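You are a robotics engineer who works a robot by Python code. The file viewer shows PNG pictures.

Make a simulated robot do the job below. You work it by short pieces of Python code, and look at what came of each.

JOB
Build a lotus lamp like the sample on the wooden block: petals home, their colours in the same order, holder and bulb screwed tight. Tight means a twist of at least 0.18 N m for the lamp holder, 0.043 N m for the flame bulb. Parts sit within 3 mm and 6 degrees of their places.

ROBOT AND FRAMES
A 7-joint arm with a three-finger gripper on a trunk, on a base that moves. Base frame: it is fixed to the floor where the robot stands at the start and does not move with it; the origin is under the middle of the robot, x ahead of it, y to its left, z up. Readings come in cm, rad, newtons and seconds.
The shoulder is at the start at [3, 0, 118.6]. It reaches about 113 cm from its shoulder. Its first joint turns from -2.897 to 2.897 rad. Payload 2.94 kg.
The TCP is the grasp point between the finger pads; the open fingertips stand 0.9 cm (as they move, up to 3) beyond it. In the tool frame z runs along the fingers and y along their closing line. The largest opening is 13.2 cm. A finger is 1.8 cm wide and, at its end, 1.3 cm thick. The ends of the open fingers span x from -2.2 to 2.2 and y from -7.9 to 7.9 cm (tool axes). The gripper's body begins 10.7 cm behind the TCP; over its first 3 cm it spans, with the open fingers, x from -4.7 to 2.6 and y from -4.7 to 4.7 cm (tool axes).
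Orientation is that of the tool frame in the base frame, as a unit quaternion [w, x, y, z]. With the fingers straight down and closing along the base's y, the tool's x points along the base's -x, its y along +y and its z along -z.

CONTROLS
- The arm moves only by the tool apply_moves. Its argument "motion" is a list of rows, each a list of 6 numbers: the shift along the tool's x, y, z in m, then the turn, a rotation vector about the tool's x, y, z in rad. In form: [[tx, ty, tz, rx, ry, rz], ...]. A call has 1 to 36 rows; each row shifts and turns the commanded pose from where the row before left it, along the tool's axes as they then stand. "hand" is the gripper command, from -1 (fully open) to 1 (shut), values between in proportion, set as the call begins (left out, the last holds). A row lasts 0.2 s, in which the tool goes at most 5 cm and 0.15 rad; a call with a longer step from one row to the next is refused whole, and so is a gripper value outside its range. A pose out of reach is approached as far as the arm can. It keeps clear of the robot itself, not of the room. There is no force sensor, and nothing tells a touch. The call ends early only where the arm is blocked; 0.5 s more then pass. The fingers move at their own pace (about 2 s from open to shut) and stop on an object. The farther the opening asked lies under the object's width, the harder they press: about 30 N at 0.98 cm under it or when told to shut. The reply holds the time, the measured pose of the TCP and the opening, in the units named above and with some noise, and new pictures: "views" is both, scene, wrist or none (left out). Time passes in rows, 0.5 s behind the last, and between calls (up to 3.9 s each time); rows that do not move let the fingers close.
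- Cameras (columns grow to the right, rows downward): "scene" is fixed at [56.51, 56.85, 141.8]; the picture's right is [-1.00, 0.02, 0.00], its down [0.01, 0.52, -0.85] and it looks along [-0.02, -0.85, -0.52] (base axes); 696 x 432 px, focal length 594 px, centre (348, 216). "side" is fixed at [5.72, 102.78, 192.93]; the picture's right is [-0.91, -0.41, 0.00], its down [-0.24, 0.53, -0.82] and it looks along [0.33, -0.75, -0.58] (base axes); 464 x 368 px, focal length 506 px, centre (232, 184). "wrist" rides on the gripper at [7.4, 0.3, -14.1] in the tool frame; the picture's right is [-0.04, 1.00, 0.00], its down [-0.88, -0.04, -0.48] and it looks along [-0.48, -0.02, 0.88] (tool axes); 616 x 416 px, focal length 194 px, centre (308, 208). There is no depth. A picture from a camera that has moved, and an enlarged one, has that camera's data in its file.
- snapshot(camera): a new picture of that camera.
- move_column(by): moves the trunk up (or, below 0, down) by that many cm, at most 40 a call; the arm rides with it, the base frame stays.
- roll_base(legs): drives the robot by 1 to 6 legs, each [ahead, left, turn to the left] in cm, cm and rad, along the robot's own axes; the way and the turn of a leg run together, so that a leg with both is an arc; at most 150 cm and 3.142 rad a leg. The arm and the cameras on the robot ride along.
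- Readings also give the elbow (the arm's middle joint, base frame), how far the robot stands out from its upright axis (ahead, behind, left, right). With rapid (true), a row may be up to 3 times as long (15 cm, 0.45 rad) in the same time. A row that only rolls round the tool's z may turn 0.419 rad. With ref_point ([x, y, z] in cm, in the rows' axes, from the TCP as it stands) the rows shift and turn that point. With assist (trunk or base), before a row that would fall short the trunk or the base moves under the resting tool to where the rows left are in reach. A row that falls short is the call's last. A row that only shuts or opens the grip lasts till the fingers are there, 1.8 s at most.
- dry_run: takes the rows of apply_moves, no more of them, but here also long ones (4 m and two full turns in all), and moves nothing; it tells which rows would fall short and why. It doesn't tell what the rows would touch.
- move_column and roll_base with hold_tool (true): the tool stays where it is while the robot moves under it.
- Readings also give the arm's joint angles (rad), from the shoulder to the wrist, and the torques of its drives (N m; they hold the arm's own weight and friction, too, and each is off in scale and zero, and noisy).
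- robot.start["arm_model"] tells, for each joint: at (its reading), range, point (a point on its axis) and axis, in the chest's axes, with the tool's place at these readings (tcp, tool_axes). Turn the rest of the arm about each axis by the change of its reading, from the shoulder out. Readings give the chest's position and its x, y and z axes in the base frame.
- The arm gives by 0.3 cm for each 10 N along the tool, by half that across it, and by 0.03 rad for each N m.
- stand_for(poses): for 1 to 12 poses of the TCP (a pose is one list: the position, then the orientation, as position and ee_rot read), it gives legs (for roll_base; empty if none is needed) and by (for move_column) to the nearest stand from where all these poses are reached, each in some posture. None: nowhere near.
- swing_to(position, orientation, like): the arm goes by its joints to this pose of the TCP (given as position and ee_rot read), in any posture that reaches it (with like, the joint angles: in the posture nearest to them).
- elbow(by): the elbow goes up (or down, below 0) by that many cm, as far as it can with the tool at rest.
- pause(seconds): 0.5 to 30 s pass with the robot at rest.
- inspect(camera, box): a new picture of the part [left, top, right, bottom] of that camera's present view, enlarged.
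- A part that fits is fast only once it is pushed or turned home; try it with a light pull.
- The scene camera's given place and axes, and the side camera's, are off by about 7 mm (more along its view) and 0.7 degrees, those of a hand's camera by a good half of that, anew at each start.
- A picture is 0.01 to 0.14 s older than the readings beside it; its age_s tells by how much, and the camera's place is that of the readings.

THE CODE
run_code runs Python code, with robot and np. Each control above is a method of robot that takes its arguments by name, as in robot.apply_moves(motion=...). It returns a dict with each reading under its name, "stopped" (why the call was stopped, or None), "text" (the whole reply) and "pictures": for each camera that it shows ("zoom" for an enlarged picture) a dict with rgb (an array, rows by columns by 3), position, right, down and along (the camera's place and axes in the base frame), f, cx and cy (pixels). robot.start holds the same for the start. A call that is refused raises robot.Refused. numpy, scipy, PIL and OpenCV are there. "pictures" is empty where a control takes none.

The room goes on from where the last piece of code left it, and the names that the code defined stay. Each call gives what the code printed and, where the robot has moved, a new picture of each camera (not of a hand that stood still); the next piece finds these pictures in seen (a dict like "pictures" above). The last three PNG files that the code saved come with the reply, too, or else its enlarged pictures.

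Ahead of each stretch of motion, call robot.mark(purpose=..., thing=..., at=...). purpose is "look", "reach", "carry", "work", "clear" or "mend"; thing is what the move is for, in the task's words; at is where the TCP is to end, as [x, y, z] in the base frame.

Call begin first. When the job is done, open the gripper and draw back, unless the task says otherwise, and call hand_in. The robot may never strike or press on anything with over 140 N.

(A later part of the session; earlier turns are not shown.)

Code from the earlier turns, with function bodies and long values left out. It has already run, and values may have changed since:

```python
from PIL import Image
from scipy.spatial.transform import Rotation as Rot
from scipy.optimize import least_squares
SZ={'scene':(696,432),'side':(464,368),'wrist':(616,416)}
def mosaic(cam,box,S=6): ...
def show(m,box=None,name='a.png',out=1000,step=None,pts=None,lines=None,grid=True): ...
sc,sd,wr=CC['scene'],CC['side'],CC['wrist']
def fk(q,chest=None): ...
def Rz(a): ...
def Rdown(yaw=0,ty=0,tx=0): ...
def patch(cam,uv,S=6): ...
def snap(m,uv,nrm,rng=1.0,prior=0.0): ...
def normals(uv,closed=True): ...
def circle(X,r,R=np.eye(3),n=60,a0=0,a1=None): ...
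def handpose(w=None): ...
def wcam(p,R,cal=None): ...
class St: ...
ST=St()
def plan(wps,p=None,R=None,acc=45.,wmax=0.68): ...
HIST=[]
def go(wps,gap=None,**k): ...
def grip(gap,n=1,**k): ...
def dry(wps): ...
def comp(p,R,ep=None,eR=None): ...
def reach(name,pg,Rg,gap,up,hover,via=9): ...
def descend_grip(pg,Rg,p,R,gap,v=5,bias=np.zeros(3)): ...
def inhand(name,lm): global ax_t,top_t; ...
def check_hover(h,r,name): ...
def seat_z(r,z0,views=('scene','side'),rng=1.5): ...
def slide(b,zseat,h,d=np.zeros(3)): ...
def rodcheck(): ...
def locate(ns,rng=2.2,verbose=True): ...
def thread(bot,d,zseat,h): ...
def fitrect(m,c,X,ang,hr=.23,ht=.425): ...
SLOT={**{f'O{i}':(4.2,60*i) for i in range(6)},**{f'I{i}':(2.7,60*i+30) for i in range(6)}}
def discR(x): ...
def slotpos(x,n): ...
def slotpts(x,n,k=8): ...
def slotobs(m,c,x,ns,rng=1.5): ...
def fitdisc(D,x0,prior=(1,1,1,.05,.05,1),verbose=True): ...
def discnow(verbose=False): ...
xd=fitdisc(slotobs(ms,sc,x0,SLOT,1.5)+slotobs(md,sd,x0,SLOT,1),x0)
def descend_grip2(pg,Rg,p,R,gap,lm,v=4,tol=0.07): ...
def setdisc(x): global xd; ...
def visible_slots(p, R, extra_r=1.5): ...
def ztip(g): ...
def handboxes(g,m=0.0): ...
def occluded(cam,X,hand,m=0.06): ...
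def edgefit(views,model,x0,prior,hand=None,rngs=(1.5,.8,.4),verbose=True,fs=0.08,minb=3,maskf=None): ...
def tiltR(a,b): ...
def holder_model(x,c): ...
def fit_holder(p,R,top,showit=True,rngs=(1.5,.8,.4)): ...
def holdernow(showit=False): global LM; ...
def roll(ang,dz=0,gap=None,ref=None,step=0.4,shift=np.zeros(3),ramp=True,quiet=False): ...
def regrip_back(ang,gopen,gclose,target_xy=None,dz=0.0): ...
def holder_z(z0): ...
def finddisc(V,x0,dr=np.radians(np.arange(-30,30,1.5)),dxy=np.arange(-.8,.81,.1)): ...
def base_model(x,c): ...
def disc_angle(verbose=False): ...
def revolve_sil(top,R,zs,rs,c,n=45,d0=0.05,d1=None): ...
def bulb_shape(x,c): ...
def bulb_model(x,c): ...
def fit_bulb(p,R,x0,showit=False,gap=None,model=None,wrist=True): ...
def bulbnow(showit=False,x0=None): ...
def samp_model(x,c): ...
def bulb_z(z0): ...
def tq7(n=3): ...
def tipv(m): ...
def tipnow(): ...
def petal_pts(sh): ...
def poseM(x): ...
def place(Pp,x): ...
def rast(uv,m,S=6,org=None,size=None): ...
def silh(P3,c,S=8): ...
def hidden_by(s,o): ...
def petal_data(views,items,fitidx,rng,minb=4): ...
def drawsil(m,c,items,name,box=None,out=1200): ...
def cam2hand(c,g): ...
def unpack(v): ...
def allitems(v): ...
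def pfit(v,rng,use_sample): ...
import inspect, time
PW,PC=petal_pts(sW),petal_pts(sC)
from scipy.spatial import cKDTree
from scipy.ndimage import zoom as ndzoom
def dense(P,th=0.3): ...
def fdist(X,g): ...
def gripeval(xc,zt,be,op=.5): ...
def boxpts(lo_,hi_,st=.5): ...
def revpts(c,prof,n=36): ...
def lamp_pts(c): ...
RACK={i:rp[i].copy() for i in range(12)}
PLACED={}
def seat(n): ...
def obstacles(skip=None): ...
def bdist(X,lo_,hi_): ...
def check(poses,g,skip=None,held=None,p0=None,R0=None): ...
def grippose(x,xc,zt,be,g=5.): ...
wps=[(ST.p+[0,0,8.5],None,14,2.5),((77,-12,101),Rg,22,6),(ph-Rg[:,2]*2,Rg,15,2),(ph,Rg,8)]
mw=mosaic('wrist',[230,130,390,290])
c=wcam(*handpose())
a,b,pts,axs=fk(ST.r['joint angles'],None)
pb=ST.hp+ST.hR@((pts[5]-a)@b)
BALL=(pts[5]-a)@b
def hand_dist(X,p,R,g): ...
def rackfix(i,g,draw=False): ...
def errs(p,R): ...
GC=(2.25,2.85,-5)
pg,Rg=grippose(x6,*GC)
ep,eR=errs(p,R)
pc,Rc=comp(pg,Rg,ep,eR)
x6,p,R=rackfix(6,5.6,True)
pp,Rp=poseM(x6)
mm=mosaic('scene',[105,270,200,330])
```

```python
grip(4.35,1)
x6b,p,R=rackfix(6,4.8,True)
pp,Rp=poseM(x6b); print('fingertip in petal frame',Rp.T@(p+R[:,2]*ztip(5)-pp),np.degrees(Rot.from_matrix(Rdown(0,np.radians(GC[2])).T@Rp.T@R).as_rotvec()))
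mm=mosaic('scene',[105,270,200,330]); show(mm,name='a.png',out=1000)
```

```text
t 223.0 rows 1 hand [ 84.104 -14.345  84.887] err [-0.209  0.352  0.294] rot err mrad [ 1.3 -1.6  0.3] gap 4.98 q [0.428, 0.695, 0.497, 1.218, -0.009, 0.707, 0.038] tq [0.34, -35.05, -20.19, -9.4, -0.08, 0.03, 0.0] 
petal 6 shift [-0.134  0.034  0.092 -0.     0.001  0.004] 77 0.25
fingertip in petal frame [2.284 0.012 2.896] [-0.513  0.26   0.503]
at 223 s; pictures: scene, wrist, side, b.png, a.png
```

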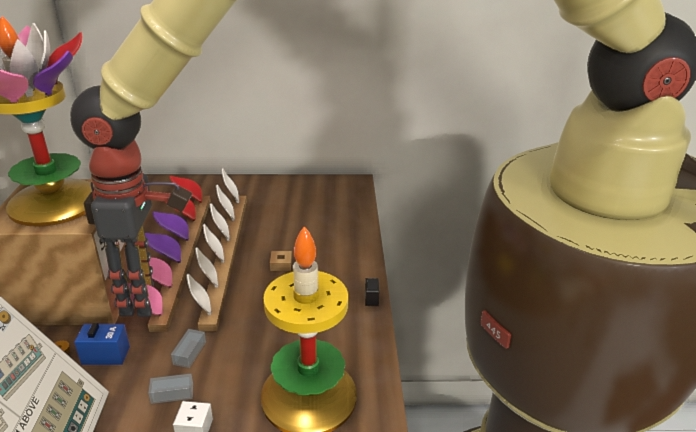

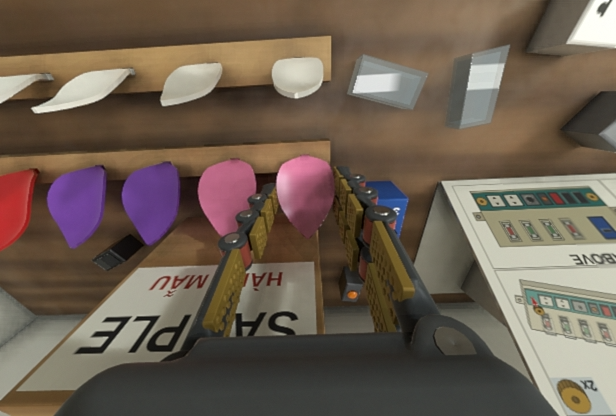

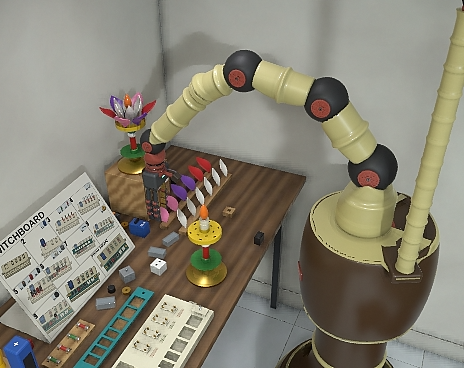

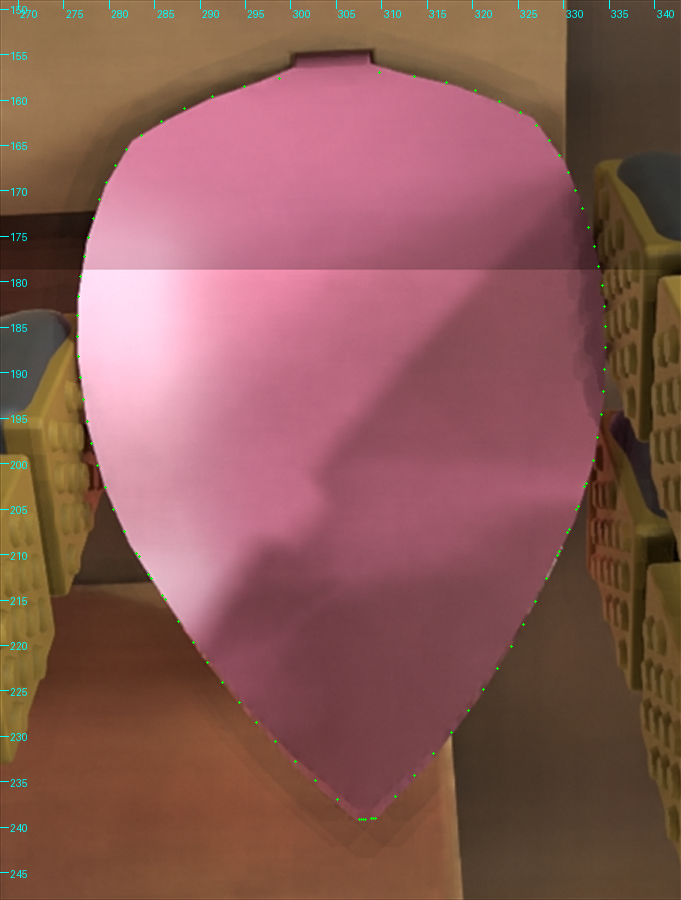

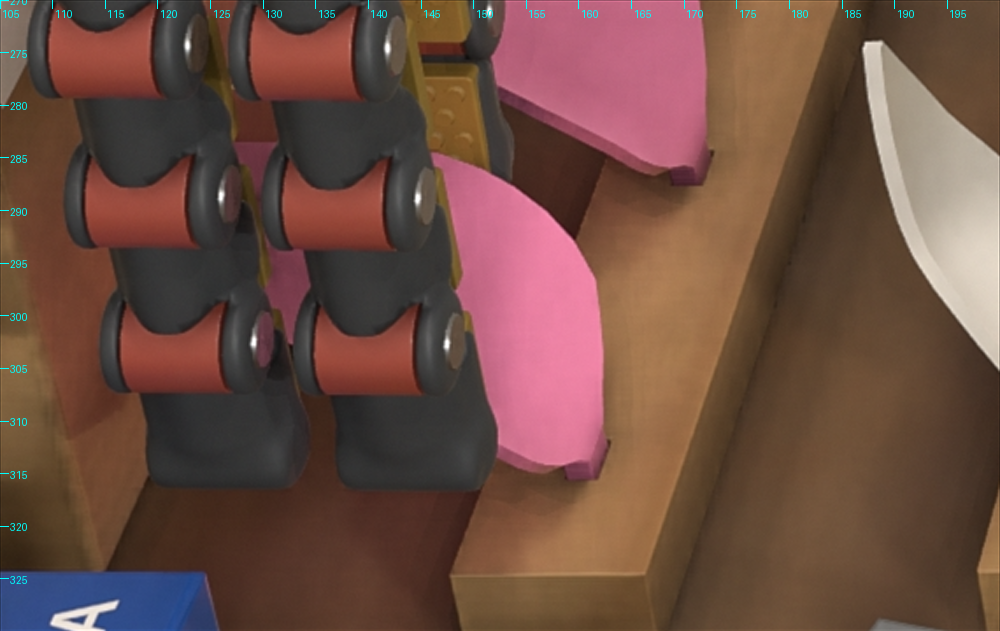

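```python
def inhand(x,p,R): a,A=poseM(x); return R.T@(a-p),R.T@A
H0=inhand(x6b,p,R); print(H0)
s1,_=seat('O1')
robot.mark(purpose='carry',thing='pink petal',at=[float(x) for x in s1+[-.35,2.2,5.5]])
go([(ST.p+np.array([.08,0,2.6]),None,5)])
p,R=handpose(); X=p+R@H0[0]; u=sc.proj(X)
mm=mosaic('scene',[u[0]-50,u[1]-40,u[0]+30,u[1]+30]); show(mm,[u[0]-20,u[1]-12,u[0]+20,u[1]+28],'a.png',1000,pts=[u])
c=wcam(p,R); mw=mosaic('wrist',[265,140,345,245]); drawsil(mw,c,[PC@(R@H0[1]).T+X],'b.png',out=1000)
u=sd.proj(X); ms=patch('side',u); show(ms,[u[0]-12,u[1]-12,u[0]+12,u[1]+12],'c.png',700,pts=[u])
```

```text
(array([ 2.516, -0.059,  5.296]), array([[-0.997,  0.009, -0.083],
       [ 0.008,  1.   ,  0.01 ],
       [ 0.083,  0.009, -0.997]]))
t 224.2 rows 4 hand [ 84.235 -14.337  87.412] err [-0.157  0.361  0.218] rot err mrad [ 2.4 -1.   0.8] gap 4.98 q [0.428, 0.658, 0.487, 1.232, -0.009, 0.74, 0.037] tq [-0.12, -34.24, -20.82, -10.48, 0.05, 0.14, -0.06]
at 224 s; pictures: scene, wrist, side, a.png, b.png, c.png
```

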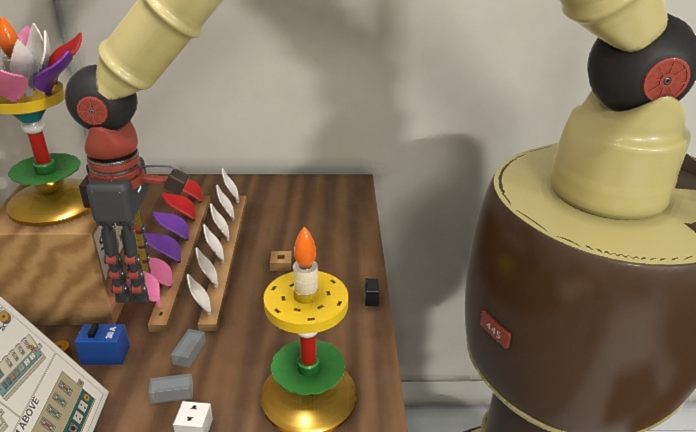

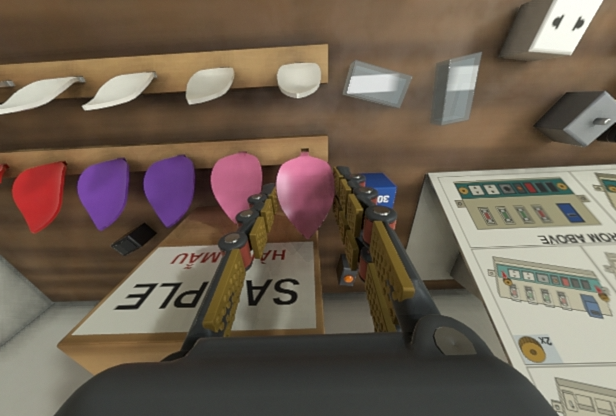

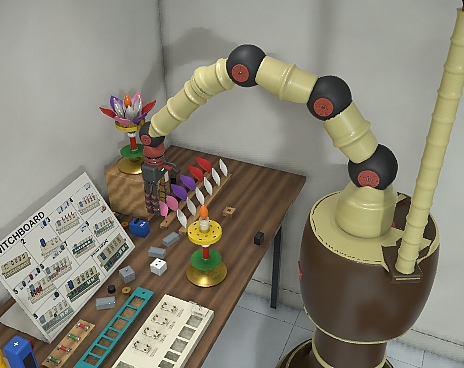

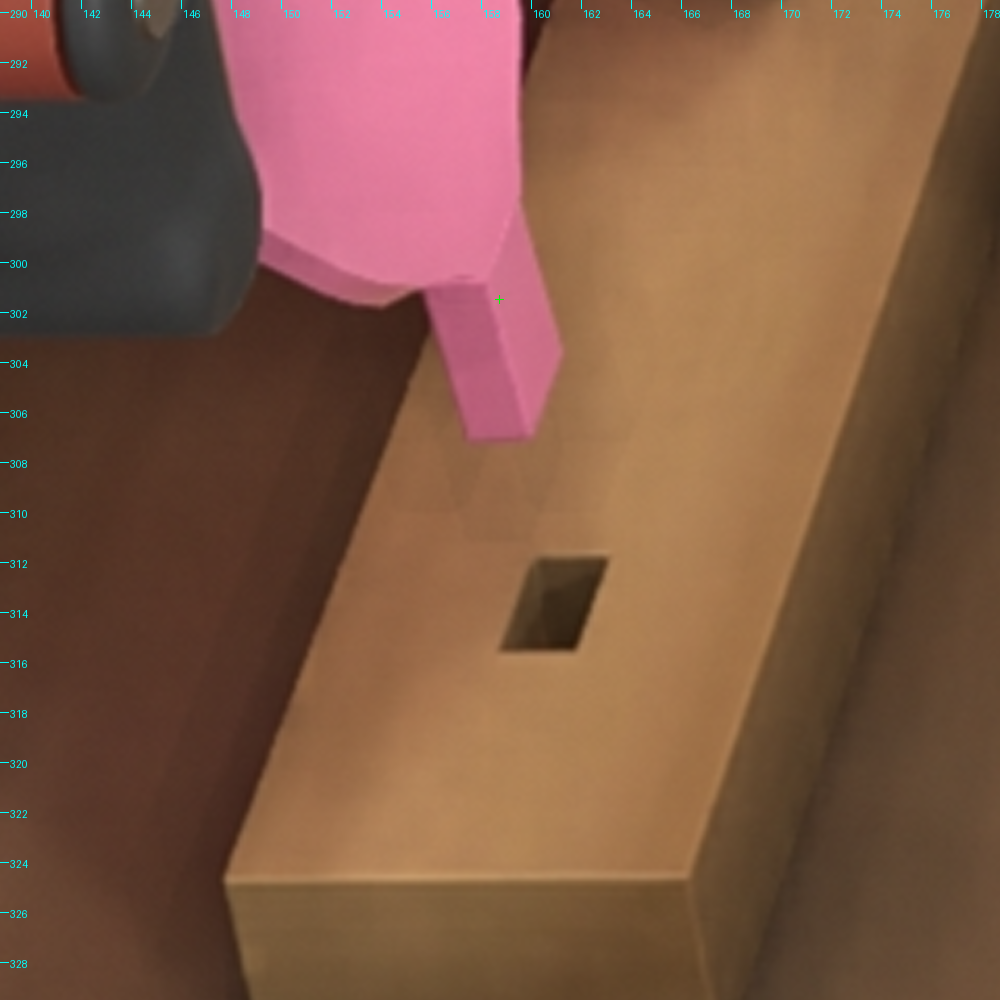

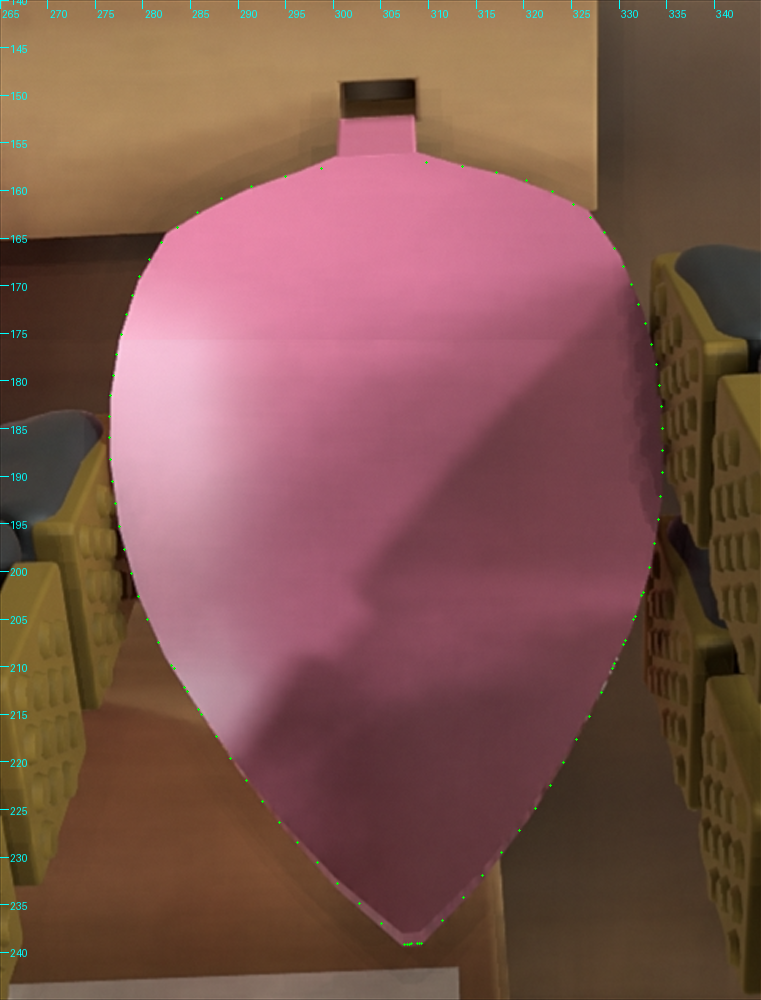

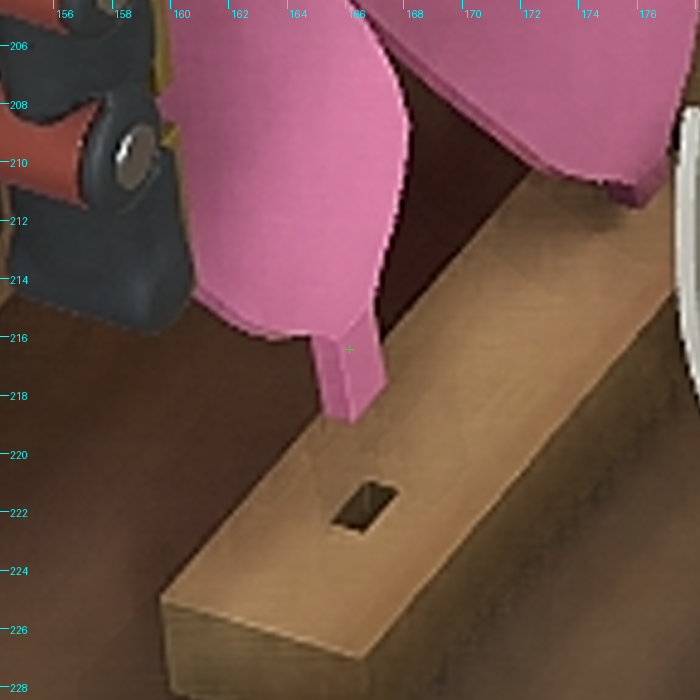

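```python
def box_edges(a,b,L,co,k=7):
    """visible edges of a tab (origin bottom centre) seen from co (in the tab frame)"""
    vis={(0,1):co[0]>a,(0,-1):co[0]<-a,(1,1):co[1]>b,(1,-1):co[1]<-b}; E=[]; t=np.linspace(.12,.88,k)[:,None]
    for sx in (1,-1):
        for sy in (1,-1):
            if vis[(0,sx)] or vis[(1,sy)]: E.append(np.array([sx*a,sy*b,0])+t*np.array([0,0,L]))
    for s in (1,-1):
        if vis[(0,s)]: E.append(np.array([s*a,-b,0])+t*np.array([0,2*b,0]))
        if vis[(1,s)]: E.append(np.array([-a,s*b,0])+t[1:-1]*np.array([2*a,0,0]))
    return E
p,R=handpose(); cw=wcam(p,R); X=p+R@H0[0]; RX=R@H0[1]
V1=[(patch('scene',sc.proj(X)),sc),(patch('side',sd.proj(X)),sd)]
mw=mosaic('wrist',[265,140,345,245])
e=Rot.from_matrix(RX).as_rotvec()
def model(x,c):
    A=Rot.from_rotvec(x[3:6]).as_matrix(); co=RX.T@(c.pos-X)
    return [E@A.T+x[:3] for E in box_edges(x[6],x[7],1.05,co)]
x0=np.r_[X+RX@[0,0,-.85],e,.2,.4]
xt=edgefit(V1,model,x0,[.3,.3,.3,.02,.03,.02,.03,.03],rngs=(1.5,.8,.4,.3)); print(RX.T@(xt[:3]-X),xt[3:6]-e)
show(V1[0][0],[152,292,168,318],'a.png',1000,lines=[sc.proj(L) for L in model(xt,sc)])
show(V1[1][0],[160,212,172,226],'b.png',700,lines=[sd.proj(L) for L in model(xt,sd)])
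show(mw,[295,144,315,162],'c.png',900,lines=[cw.proj(L) for L in model(xt,cw)])
def m2(x,c):
    t=np.linspace(-.75,.75,6)[:,None]; A=Rz(x[3])
    return [(np.array([s*x[4],0,0])+t*[0,x[5],0])@A.T+x[:3] for s in (1,-1)]+[(np.array([0,s*x[5],0])+t*[x[4],0,0])@A.T+x[:3] for s in (1,-1)]
xs=edgefit(V1,m2,np.r_[81.8,-14.4,79.62,0,.24,.44],[.2,.2,.2,.01,.05,.05],rngs=(1.2,.6,.3))
```

```text
fit [ 81.858 -14.497  81.238  -0.012   0.08   -0.034   0.186   0.397] [('scene', 33, 0.027), ('side', 33, 0.021)]
[ 0.095 -0.078 -0.829] [ 0.004  0.016 -0.032]
fit [ 81.87  -14.459  79.59   -0.001   0.236   0.432] [('scene', 24, 0.014), ('side', 24, 0.012)]
at 224 s; pictures: a.png, b.png, c.png
```

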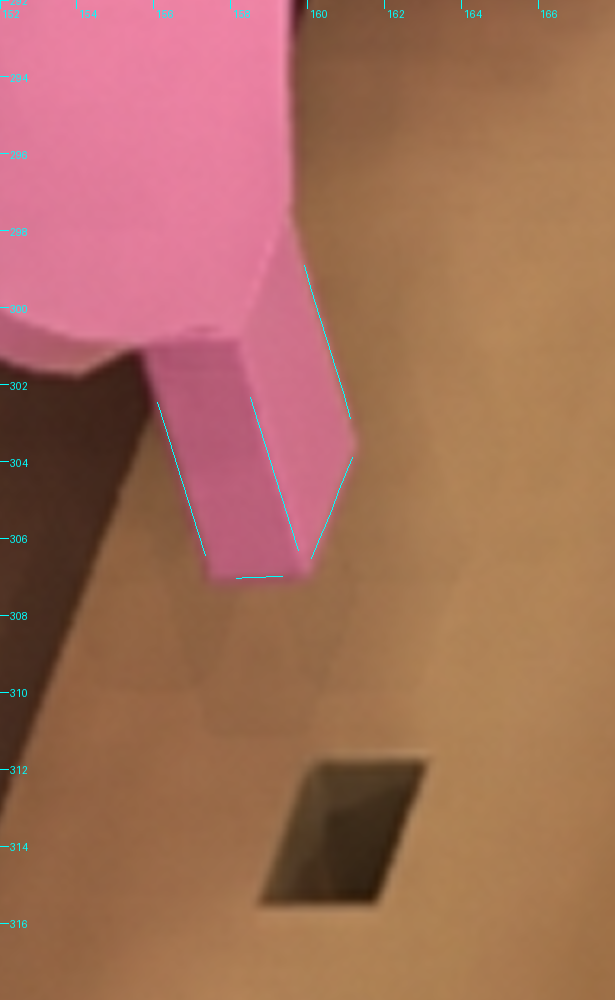

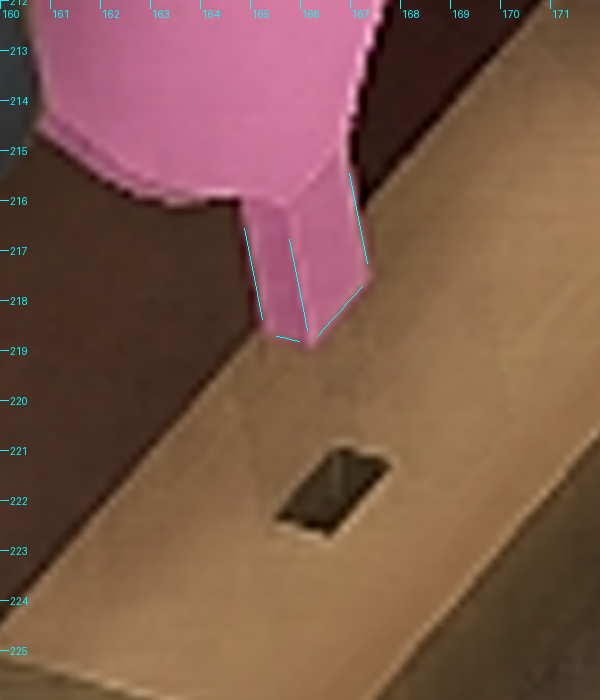

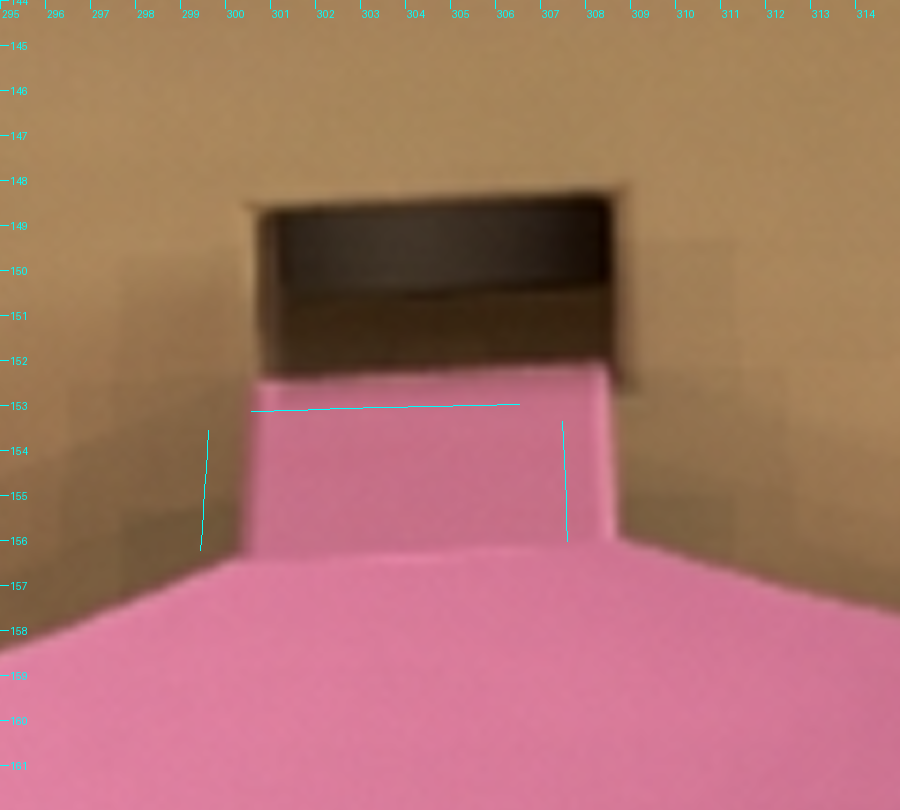

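```python
def dense2(P,th=0.3):
    mid=P.mean(0); nn=(P[1]-P[0]); nn/=np.linalg.norm(nn,axis=-1,keepdims=True)
    Q=np.stack([mid-nn*th/2,mid+nn*th/2])
    return np.stack([ndzoom(Q[...,k],(1,2.5,7),order=1) for k in range(3)],-1).reshape(-1,3)
TB={'O':np.array([0.,0,-.83]),'I':np.array([0.,0,-.83])}; TA,TBW=.19,.40
CL={'O':dense2(PC),'I':dense2(PW)}; PM={'O':PC,'I':PW}; SEAT={'O':-.15,'I':-.15}
TABC=boxpts([-TA,-TBW,0],[TA,TBW,1.2],.06)
def seat(n):
    p,R=slotpos(xd,n); return p+R[:,2]*SEAT[n[0]],R
def corepts():
    z=xd[2]; prof=[(1.5,z+h) for h in np.arange(0,1.2,.1)]+[(1.42,z+h) for h in np.arange(1.2,4.45,.1)]+[(float(np.interp(d,[0,.5,1.1,1.7,2.4,3.25,4,5.1],[.1,.4,.7,.95,1.15,1.26,1.2,.6])),z+9.62-d) for d in np.arange(0,5.2,.1)]
    return revpts(xd,prof,90)
def hid(c,X,cloud,r=.09,dz=.25):
    if not len(cloud): return np.zeros(len(X),bool)
    u=c.proj(X); dX=np.linalg.norm(X-c.pos,axis=1); rp_=r*c.f/np.median((X-c.pos)@c.R[:,2])+.15
    uc=c.proj(cloud); k=((uc>u.min(0)-2)&(uc<u.max(0)+2)).all(1)
    if not k.any(): return np.zeros(len(X),bool)
    dc=np.linalg.norm(cloud[k]-c.pos,axis=1); tr=cKDTree(uc[k])
    return np.array([len(j)>0 and dc[j].min()<d-dz for j,d in zip(tr.query_ball_point(u,rp_),dX)])
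def slot_edges(a,b):
    t=np.linspace(-.72,.72,6)[:,None]
    return [np.array([s*a,0,0])+t*[0,b,0] for s in (1,-1)]+[np.array([0,s*b,0])+t[1:-1]*1.3*[a,0,0] for s in (1,-1)]
class HH: pass
HD=HH(); HD.slot=np.array([.228,.428])
def rv(x): return Rot.from_rotvec(x).as_matrix()
def survey(n,g,draw=True,rngs=(.22,.12,.06,.05),pin=(.08,.015),verbose=True):
    k=n[0]; p0,R0=handpose(); h0,Hr0=HD.h,HD.R; x0=xd.copy(); P=PM[k]
    if HIST[-1].get('tp') is not None: p0,R0=HIST[-1]['tp'],HIST[-1]['tR']
    def geo(y):
        p,R=p0+y[:3],rv(y[3:6])@R0; h,Hr=h0+y[6:9],rv(y[9:12])@Hr0
        return p,R,p+R@h,R@Hr,TB[k]+y[12:15],x0+y[15:21],HD.slot+y[21:23]
    pri=np.r_[[.07]*3,[.002]*3,[pin[0]]*3,[pin[1]]*3,HD.tbp,.05,.05,.02,.004,.004,.01,.01,.01]; y=np.zeros(23)
    p,R,a,A,tb,x,sl=geo(y); cw=wcam(p,R); allp=np.concatenate([circle(x[:3],5.1),P.reshape(-1,3)@A.T+a]); M=[]
    for c in (cw,sc,sd):
        u=c.proj(allp); W,H=SZ[c.name]; box=[max(0,np.floor(u[:,0].min()-5)),max(0,np.floor(u[:,1].min()-5)),min(W,np.ceil(u[:,0].max()+5)),min(H,np.ceil(u[:,1].max()+5))]
        M.append(mosaic(c.name,box))
    fixed=np.concatenate([corepts()]+[np.concatenate([CL[m[0]],TABC+TB[m[0]]])@seat(m)[1].T+seat(m)[0] for m in PLACED if m!=n])
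    others=[PM[m[0]]@seat(m)[1].T+seat(m)[0] for m in PLACED if m!=n]
    free=[m for m in SLOT if m not in PLACED or m==n]
    def slotsW(x,sl):
        E=np.concatenate(slot_edges(*sl)); return np.concatenate([E@slotpos(x,m)[1].T+slotpos(x,m)[0] for m in free])
    def rimW(x): return x[:3]+circle(np.zeros(3),5.,n=48)@discR(x).T
    for it,rng in enumerate(rngs):
        p,R,a,A,tb,x,sl=geo(y); D=[]; blade=CL[k]@A.T+a; tabc=(TABC+tb)@A.T+a
        for ci,m in enumerate(M):
            c=(wcam(p,R),sc,sd)[ci]; s=c.f/((x[:3]-c.pos)@c.R[:,2]); sig=(.07,.035,.035)[ci]
            def obs(kind,Ls,cloud,extra=None,wt=1.,keep=None):
                X=np.concatenate(Ls); uv=c.proj(X); nr=np.concatenate([normals(c.proj(L),False) for L in Ls])
                ok=(uv[:,0]>m['l']+2)&(uv[:,0]<m['l']+m['rgb'].shape[1]/6-2)&(uv[:,1]>m['t']+2)&(uv[:,1]<m['t']+m['rgb'].shape[0]/6-2)
                ok&=~occluded(c,X,(p,R,g),.03)&~hid(c,X,cloud,r=.05+rng*.4)
                if keep is not None: ok&=keep
                s_,b=snap(m,uv,nr,max(min(rng,.2 if ci==0 else .12)*s,.34),prior=.4); ok&=b>2
                if ok.any(): D.append((kind,ci,ok,(uv+s_[:,None]*nr)[ok],nr[ok],wt*np.sqrt(np.minimum(b[ok]/12,1))/sig/1.7,extra))
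            obs('s',[E@slotpos(x,q)[1].T+slotpos(x,q)[0] for q in free for E in slot_edges(*sl)],np.concatenate([fixed,blade,tabc]))
            E=box_edges(TA,TBW,1.1,A.T@(c.pos-a)-tb)
            if E:
                Ew=[(e+tb)@A.T+a for e in E]; obs('t',Ew,np.concatenate([fixed,blade]),np.concatenate(E),keep=np.concatenate(Ew)[:,2]>x[2]+.04)
            for c_,_,idx,e,nr,w in petal_data([(m,c,(p,R,g))],[P@A.T+a]+others,[0],max(rng,.08)):
                kk=~hid(c,(P@A.T+a).reshape(-1,3)[idx],fixed)
                if kk.any(): D.append(('b',ci,idx[kk],e[kk],nr[kk],w[kk]*.45,None))
        def f(y):
            p,R,a,A,tb,x,sl=geo(y); C=(wcam(p,R),sc,sd); S=slotsW(x,sl); r=[]
            for kind,ci,ok,e,nr,w,ex in D:
                X=S[ok] if kind=='s' else (ex[ok]+tb)@A.T+a if kind=='t' else P.reshape(-1,3)[ok]@A.T+a
                r.append(((C[ci].proj(X)-e)*nr).sum(1)*w)
            return np.concatenate(r+[y/pri])
        o=least_squares(f,y,loss='soft_l1' if it==0 else 'cauchy',f_scale=1.2,x_scale=pri,max_nfev=15); y=o.x
    p,R,a,A,tb,x,sl=geo(y)
    def rel(y):
        p,R,a,A,tb,x,sl=geo(y); sp_,sR=slotpos(x,n); return np.r_[sR.T@(a+A@tb-sp_),Rot.from_matrix(sR.T@A).as_rotvec()]
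    r=rel(y); J=np.array([(rel(y+np.eye(23)[i]*1e-4)-r)/1e-4 for i in range(23)]).T; sd_=np.sqrt(np.diag(J@np.linalg.inv(o.jac.T@o.jac)@J.T))
    i0=0; st=[]
    for kind,ci,ok,e,nr,w,ex in D: st.append(f"{kind}{'wSs'[ci]}{len(e)}:{np.median(np.abs(o.fun[i0:i0+len(e)]/w)):.2f}"); i0+=len(e)
    print(n,'tab-slot',r[:3].round(3),'tilt deg',np.degrees(r[3:]).round(2),'+-',sd_[:3].round(3),np.degrees(sd_[3:]).round(2))
    if verbose: print('   ',' '.join(st),'| dhand',y[:3].round(2),'inhand',y[6:9].round(2),np.degrees(y[9:12]).round(1),'tb',tb.round(3),'disc',y[15:18].round(3),(y[18:21]*1000).round(1),'slot',sl.round(3),'true-cmd',(p-ST.p).round(3))
    HD.last=dict(p=p,R=R,a=a,A=A,tb=tb,x=x,r=r,M=M,y=y,sl=sl); HD.h,HD.R=R.T@(a-p),R.T@A; HIST[-1]['tp']=p; HIST[-1]['tR']=R; HIST[-1]['rel']=r
    if draw: sheet(n)
    return r
def sheet(n,name='a.png',half=1.5):
    L=HD.last; ims=[]; sp_,sR=slotpos(L['x'],n)
    for m,c in zip(L['M'],(wcam(L['p'],L['R']),sc,sd)):
        X=sp_+[0,0,.5]; u=c.proj(X); h=half*c.f/((X-c.pos)@c.R[:,2])
        E=[c.proj((e+L['tb'])@L['A'].T+L['a']) for e in box_edges(TA,TBW,1.1,L['A'].T@(c.pos-L['a'])-L['tb'])]+[c.proj(e@sR.T+sp_) for e in slot_edges(*L['sl'])]
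        show(m,[u[0]-h,u[1]-h,u[0]+h,u[1]+h],'tmp.jpg',480,lines=E,grid=False); ims.append(np.array(Image.open('tmp.jpg').resize((480,480))))
    Image.fromarray(np.hstack(ims)).save(name)
def hand_for(n,hz,dr=0,dt=0,tilt=(0,0,0),tb=None):
    """true hand pose that puts the tab's end hz above slot n"""
    sp_,sR=slotpos(xd,n); A=sR@rv(np.array(tilt,float)); tb=TB[n[0]] if tb is None else tb
    a=sp_+sR@[dr,dt,hz]-A@tb; R=A@HD.R.T; return a-R@HD.h,R
HD.h,HD.R=H0; HD.tbp=np.array([.06,.015,.06])
def heldpts(k): return np.concatenate([PM[k].reshape(-1,3)[::2],TABC[::12]+TB[k]])@HD.R.T+HD.h
pt,Rt=hand_for('O1',.7); print(pt)
EP=np.array([-.15,.1,.2]); pc,Rc=comp(pt,Rt,EP,np.zeros(3))
Rm=ST.R@rv(Rot.from_matrix(ST.R.T@Rc).as_rotvec()*.3)
wps=[(ST.p+[-4,6,9],Rm,15,5),(pc+[2,1,3],Rc,20,3),(pc,Rc,6)]
del RACK[6]
check(plan(wps),5.0,None,heldpts('O')); dry(wps)
```

```text
[ 57.697   7.478 102.863]
clear (fingers, body, held) {'lamp': [0.53, 4.42, 0.5], 'sample': [5.39, 2.83, 8.9], 'block': [2.07, 1.91, 1.2], 'rack': [2.03, 8.57, 2.11]}
17 every row is in reach
at 224 s; pictures: scene, wrist, side
```

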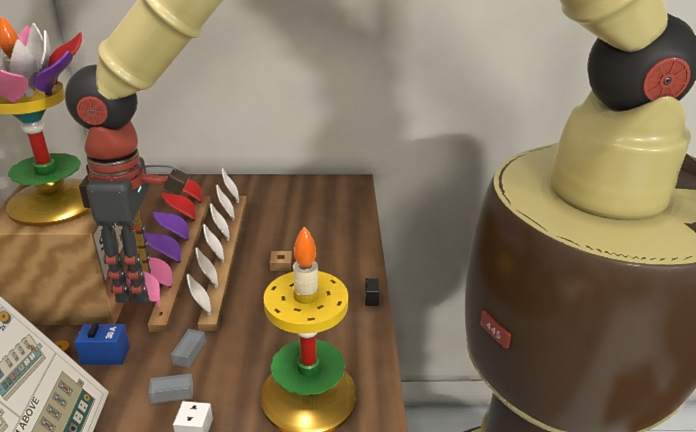

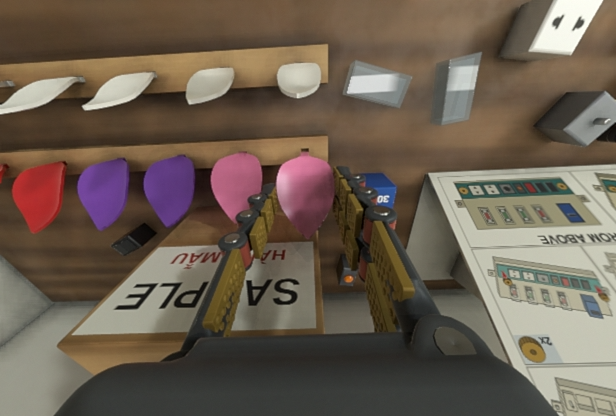

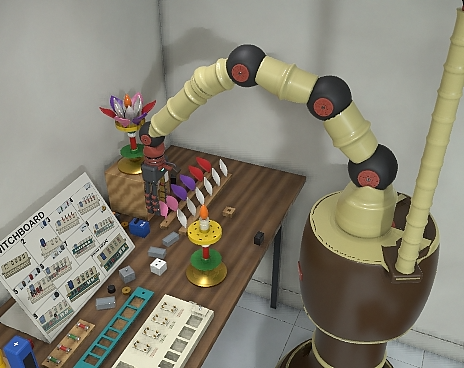

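```python
wps=[(ST.p+[-4,7,9],Rm,16,5),(pc+[3.5,3.5,3.5],Rc,20,3.5),(pc+[0,0,1.2],Rc,10,.8),(pc,Rc,6)]
check(plan(wps),5.0,None,heldpts('O'))
go(wps)
t0=time.time(); r=survey('O1',4.98); print(time.time()-t0)
L=HD.last; show(L['M'][0],name='b.png',out=900); show(L['M'][1],name='c.png',out=800)
```

```text
clear (fingers, body, held) {'lamp': [2.92, 4.76, 0.5], 'sample': [5.39, 2.86, 8.99], 'block': [2.04, 1.9, 1.17], 'rack': [1.99, 8.53, 2.04]}
t 228.7 rows 18 hand [ 57.649   7.832 102.851] err [-0.198  0.455  0.188] rot err mrad [-1.7 -7.6  1.5] gap 4.98 q [-0.014, 0.005, 0.581, 1.806, 0.119, 0.728, -1.353] tq [1.1, -19.34, -17.48, -10.43, 0.11, 0.17, -0.04] 
O1 tab-slot [ 0.261 -0.211  0.611] tilt deg [-0.26 -0.54  0.26] +- [0.008 0.003 0.008] [0.19 0.11 0.18]
    sw222:0.02 tw21:0.06 bw79:0.11 sS84:0.02 tS31:0.08 bS79:0.14 ss128:0.04 ts32:0.04 bs85:0.10 | dhand [ 0.19 -0.06 -0.11] inhand [-0.03  0.01  0.03] [-0.2 -0.8 -0.1] tb [-0.026  0.015 -0.772] disc [-0.005 -0.001 -0.002] [ 0.8  0.5 -0.7] slot [0.226 0.425] true-cmd [-0.007  0.392  0.075]
9.767514705657959
at 229 s; pictures: scene, wrist, side, a.png, b.png, c.png
```

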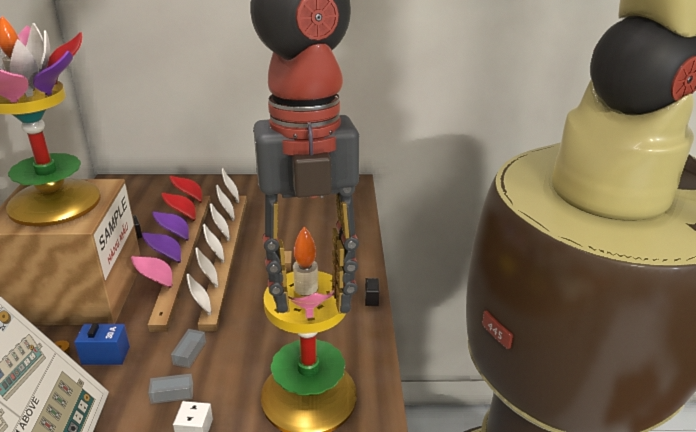

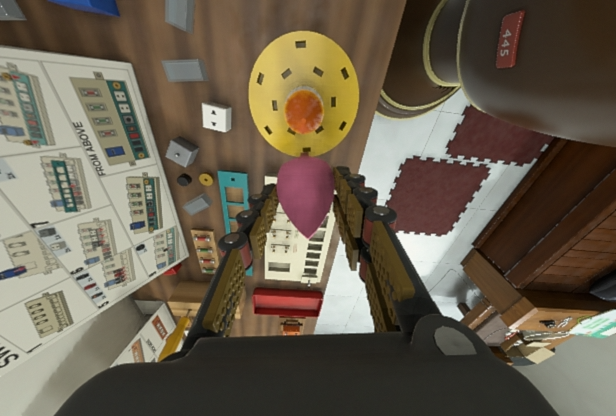

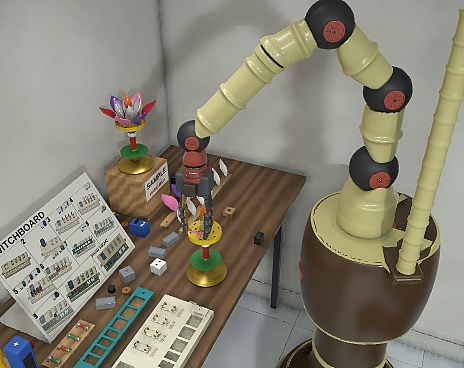

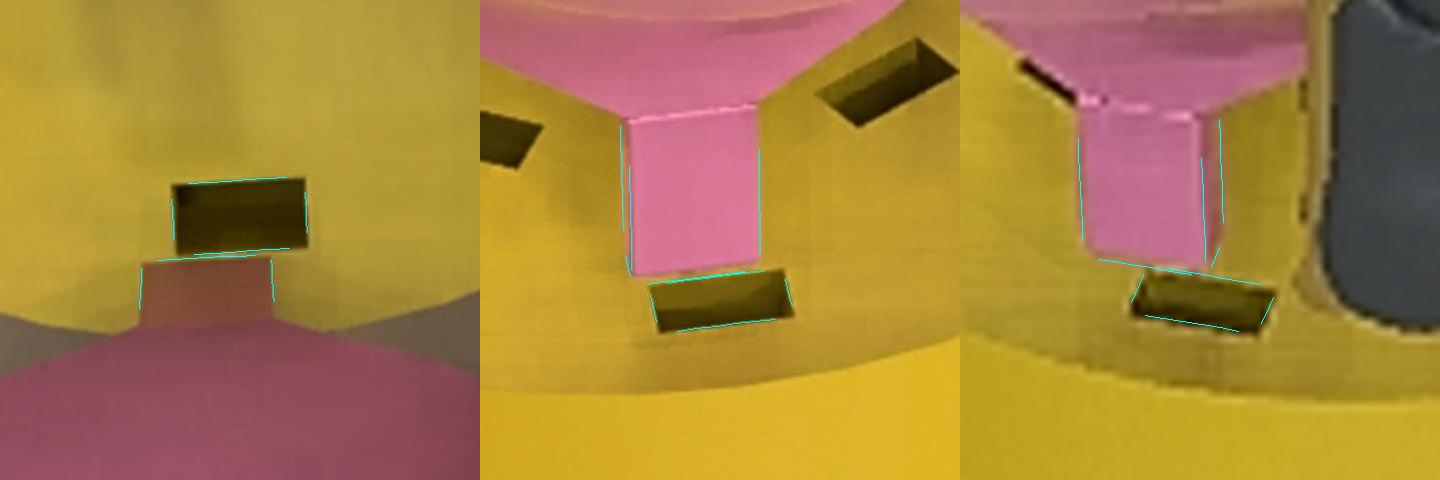

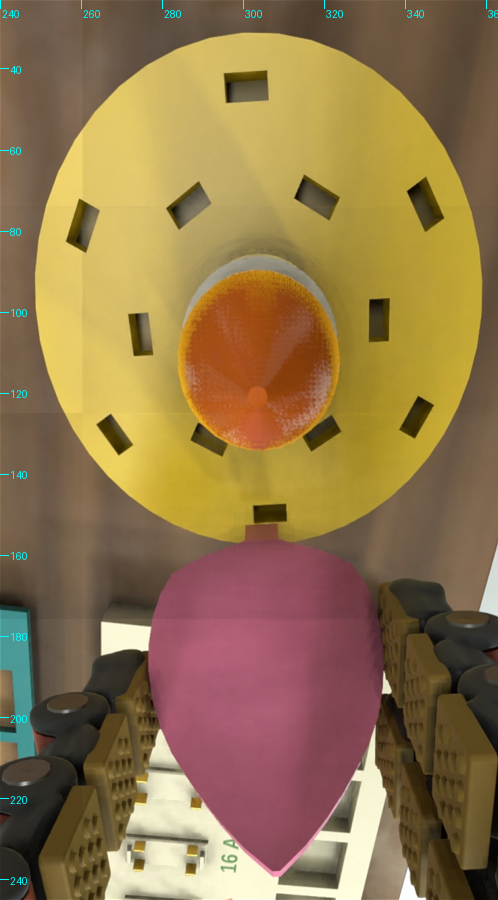

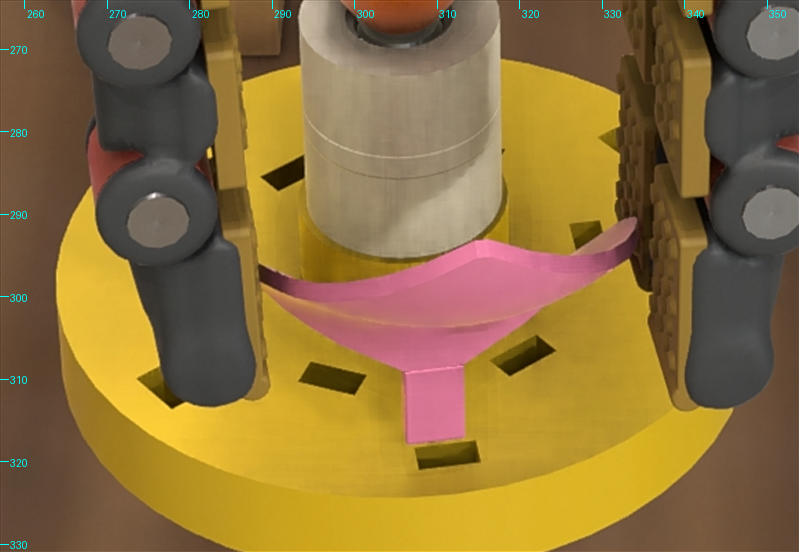

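```python
for a,b in zip(HIST[:-1],HIST[1:]):
    if 'tp' in a and 'tp' in b and np.linalg.norm(a['p']-b['p'])<5:
        print(b['time'],'dcmd',(b['p']-a['p']).round(2),'dtrue',(b['tp']-a['tp']).round(2),'err before',(a['tp']-a['p']).round(2),'after',(b['tp']-b['p']).round(2),'dR',round(Rot.from_matrix(a['R'].T@b['R']).magnitude(),3),'tq1',a['joint torques'][0],b['joint torques'][0])
print(ST.r['text'])
```

```text
81.4 dcmd [-0.1  -0.05 -1.11] dtrue [-0.2  -0.09 -0.97] err before [-0.02  0.34  0.06] after [-0.12  0.3   0.2 ] dR 0.0 tq1 0.75 -0.19
95.8 dcmd [ 0.16 -0.06 -1.36] dtrue [ 0.24 -0.14 -1.42] err before [-0.28  0.36  0.21] after [-0.2   0.28  0.16] dR 0.0 tq1 0.65 0.53
97.2 dcmd [-0.02  0.04 -3.17] dtrue [-0.11 -0.02 -1.08] err before [-0.2   0.28  0.16] after [-0.28  0.22  2.25] dR 0.0 tq1 0.53 0.82
98.2 dcmd [0.03 0.03 2.25] dtrue [0.1  0.1  0.03] err before [-0.28  0.22  2.25] after [-0.21  0.29  0.03] dR 0.0 tq1 0.82 0.24
99.4 dcmd [-0.12 -0.01 -0.45] dtrue [-0.1  -0.11 -0.19] err before [-0.21  0.29  0.03] after [-0.19  0.2   0.3 ] dR 0.007 tq1 0.24 0.76
100.1 dcmd [ 0.    0.02 -0.8 ] dtrue [ 0.04  0.05 -0.87] err before [-0.19  0.2   0.3 ] after [-0.15  0.23  0.23] dR 0.0 tq1 0.76 0.45
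101.2 dcmd [-0.03  0.   -1.56] dtrue [ 0.    0.04 -1.56] err before [-0.15  0.23  0.23] after [-0.12  0.27  0.23] dR 0.0 tq1 0.45 0.37
108.4 dcmd [-0.11  0.21 -3.2 ] dtrue [-0.14  0.08 -3.14] err before [-0.06  0.04  0.18] after [-0.1  -0.09  0.23] dR 0.005 tq1 0.34 0.28
109.2 dcmd [ 0.03  0.1  -0.04] dtrue [-0.03  0.24 -0.03] err before [-0.1  -0.09  0.23] after [-0.16  0.04  0.24] dR 0.0 tq1 0.28 0.5
115.1 dcmd [-0.14  0.09 -0.95] dtrue [-0.21  0.15 -0.94] err before [-0.05  0.12  0.17] after [-0.12  0.18  0.18] dR 0.0 tq1 0.39 -0.02
115.9 dcmd [ 0.02 -0.03 -0.4 ] dtrue [ 0.08 -0.05 -0.42] err before [-0.12  0.18  0.18] after [-0.07  0.16  0.17] dR 0.0 tq1 -0.02 -0.2
116.5 dcmd [ 0.   0.  -0.3] dtrue [-0.  0.  0.] err before [-0.07  0.16  0.17] after [-0.07  0.16  0.47] dR 0.0 tq1 -0.2 -1.66
118.9 dcmd [ 0.15 -0.03  0.12] dtrue [ 0.22  0.01 -0.11] err before [-0.07  0.16  0.47] after [0.   0.2  0.24] dR 2.9 tq1 -1.66 -1.84
121.1 dcmd [-0.1  -0.05 -0.08] dtrue [-0.21 -0.06 -0.06] err before [0.   0.2  0.24] after [-0.1   0.19  0.26] dR 2.85 tq1 -1.84 -0.57
170.3 dcmd [-0.08 -0.07 -3.21] dtrue [-0.15 -0.19 -3.24] err before [-0.07  0.22  0.19] after [-0.14  0.1   0.16] dR 0.002 tq1 -0.26 0.44
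177.2 dcmd [ 0.05 -0.05 -1.6 ] dtrue [ 0.07 -0.07 -1.58] err before [-0.21  0.3   0.17] after [-0.19  0.27  0.2 ] dR 0.0 tq1 0.61 0.6
177.7 dcmd [ 0.02  0.   -0.33] dtrue [ 0.    0.   -0.01] err before [-0.19  0.27  0.2 ] after [-0.21  0.28  0.52] dR 0.0 tq1 0.6 2.03
time: 228.7
position: [57.85, 7.9, 102.89]
ee_rot: [-0.025, 0.761, -0.648, -0.032]
finger_gap: 4.98
joint angles: [-0.014, 0.005, 0.581, 1.806, 0.119, 0.728, -1.353]
joint torques: [1.1, -19.34, -17.48, -10.43, 0.11, 0.17, -0.04]
elbow: [30.12, -8.5, 157.44]
joints allow a turn about the tool's z of: [4.363, -1.571]
trunk travel left (down, up): [-25.0, 29.0]
robot x, y, heading: [13.25, -17.07, 0.449]
stands out: [56.1, 27.0, 27.6, 27.3]
chest position: [13.3, -16.67, 118.43]
chest axes: [[0.9002, 0.4354, -0.0039], [-0.4354, 0.9002, -0.001], [0.003, 0.0026, 1.0]]
at 229 s; pictures: none, as the robot has not moved
```

```python
TB['O']=HD.last['tb']*[1,0,1]; HD.tbp=np.array([.03,.015,.03])
NOM=np.array([-.12,.25,.19])
def nudge_pose(n,hz,relax=0.,dr=0,dt=0,rot=1.,gain=1.):
    L=HD.last; sp_,sR=slotpos(L['x'],n); r=L['r']; tip=L['a']+L['A']@L['tb']
    d=sR@np.array([(dr-r[0])*gain,(dt-r[1])*gain,hz-r[2]]); Q=rv(-rot*(sR@r[3:]))
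    d=d+relax*((L['p']-ST.p)-NOM)
    return ST.p+d+(Q-np.eye(3))@(L['p']-tip),Q@ST.R
pc,Rc=nudge_pose('O1',.2,.5); print(pc-ST.p)
go([(pc,Rc,2)])
r=survey('O1',4.98,pin=(.03,.008))
```

```text
[-0.081 -0.157 -0.489]
t 229.5 rows 2 hand [ 57.584   7.662 102.192] err [-0.182  0.441  0.019] rot err mrad [-1.5 -8.3  5.6] gap 4.98 q [-0.017, 0.009, 0.586, 1.81, 0.106, 0.721, -1.34] tq [0.82, -19.17, -16.9, -10.41, 0.15, 0.18, -0.06] 
O1 tab-slot [0.024 0.05  0.154] tilt deg [-0.14 -0.02  0.11] +- [0.004 0.003 0.005] [0.16 0.11 0.19]
    sw209:0.02 tw21:0.05 bw80:0.14 sS88:0.02 tS31:0.05 bS78:0.15 ss105:0.04 ts31:0.05 bs79:0.10 | dhand [ 0.04 -0.09  0.03] inhand [-0.    0.    0.01] [ 0.  -0.   0.1] tb [-0.045  0.01  -0.724] disc [-0.004  0.001  0.   ] [ 0.4  1.  -0.8] slot [0.226 0.426] true-cmd [-0.143  0.352  0.046]
at 230 s; pictures: scene, wrist, side, a.png
```

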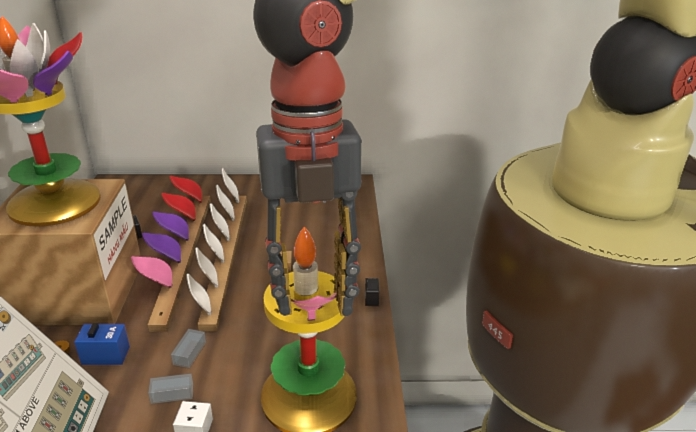

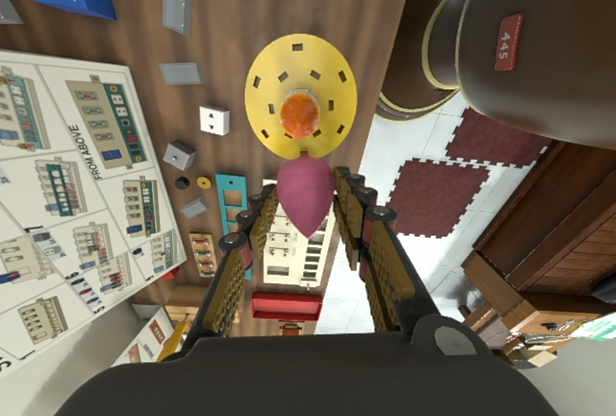

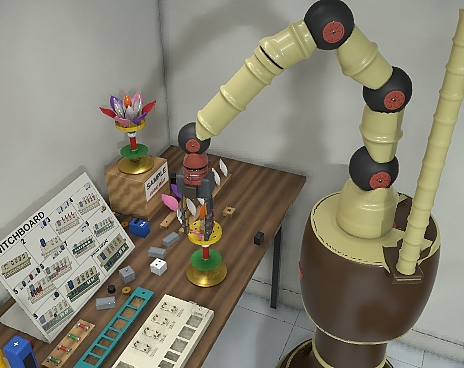

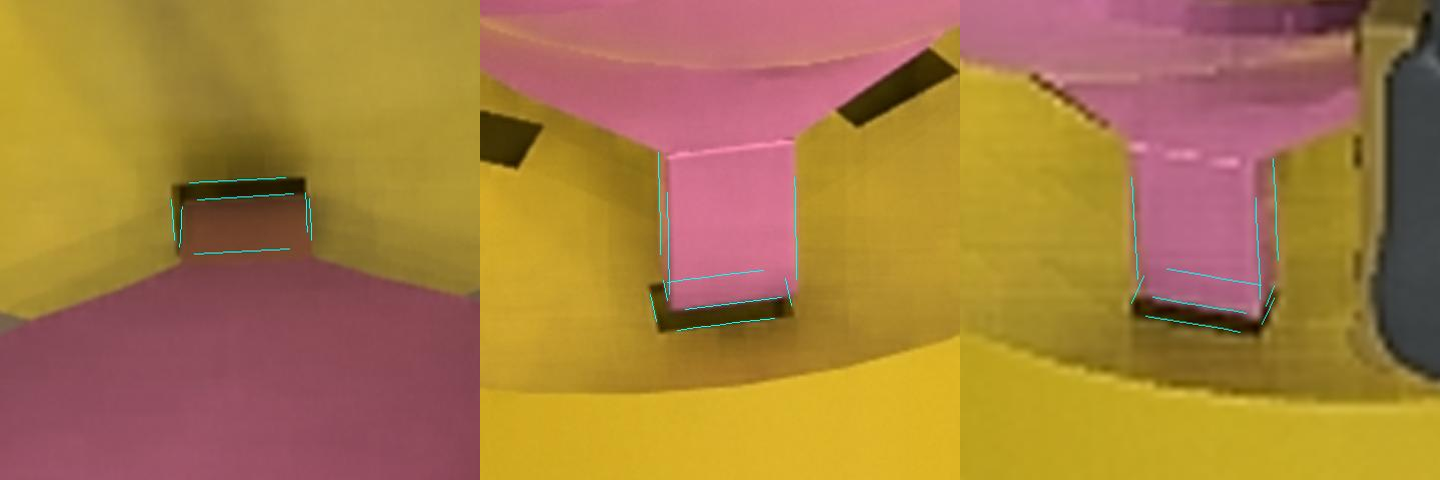

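```python
TB['O']=HD.last['tb']*[1,0,1]
pc,Rc=nudge_pose('O1',-.14,0,rot=0,gain=.8); print(pc-ST.p)
go([(pc,Rc,1)])
r=survey('O1',4.98,pin=(.03,.008))
```

```text
[ 0.043 -0.012 -0.294]
t 231.0 rows 2 hand [ 57.672   7.555 101.939] err [-0.136  0.346  0.059] rot err mrad [-1.8 -9.   8. ] gap 4.98 q [-0.017, 0.012, 0.588, 1.81, 0.108, 0.716, -1.344] tq [0.38, -18.77, -15.04, -7.58, 0.31, 1.13, 0.03] 
O1 tab-slot [ 0.056  0.032 -0.135] tilt deg [-0.08 -0.07  0.1 ] +- [0.016 0.004 0.032] [0.17 0.11 0.18]
    sw208:0.02 tw12:0.16 bw79:0.12 sS68:0.03 tS16:0.03 bS78:0.14 ss97:0.04 ts16:0.03 bs78:0.08 | dhand [-0.03  0.02 -0.02] inhand [ 0. -0. -0.] [0.1 0.  0.1] tb [-0.013  0.011 -0.724] disc [-0.007 -0.007 -0.006] [-0.5  0.1 -0.3] slot [0.226 0.426] true-cmd [-0.17   0.362  0.038]
at 231 s; pictures: scene, wrist, side, a.png
```

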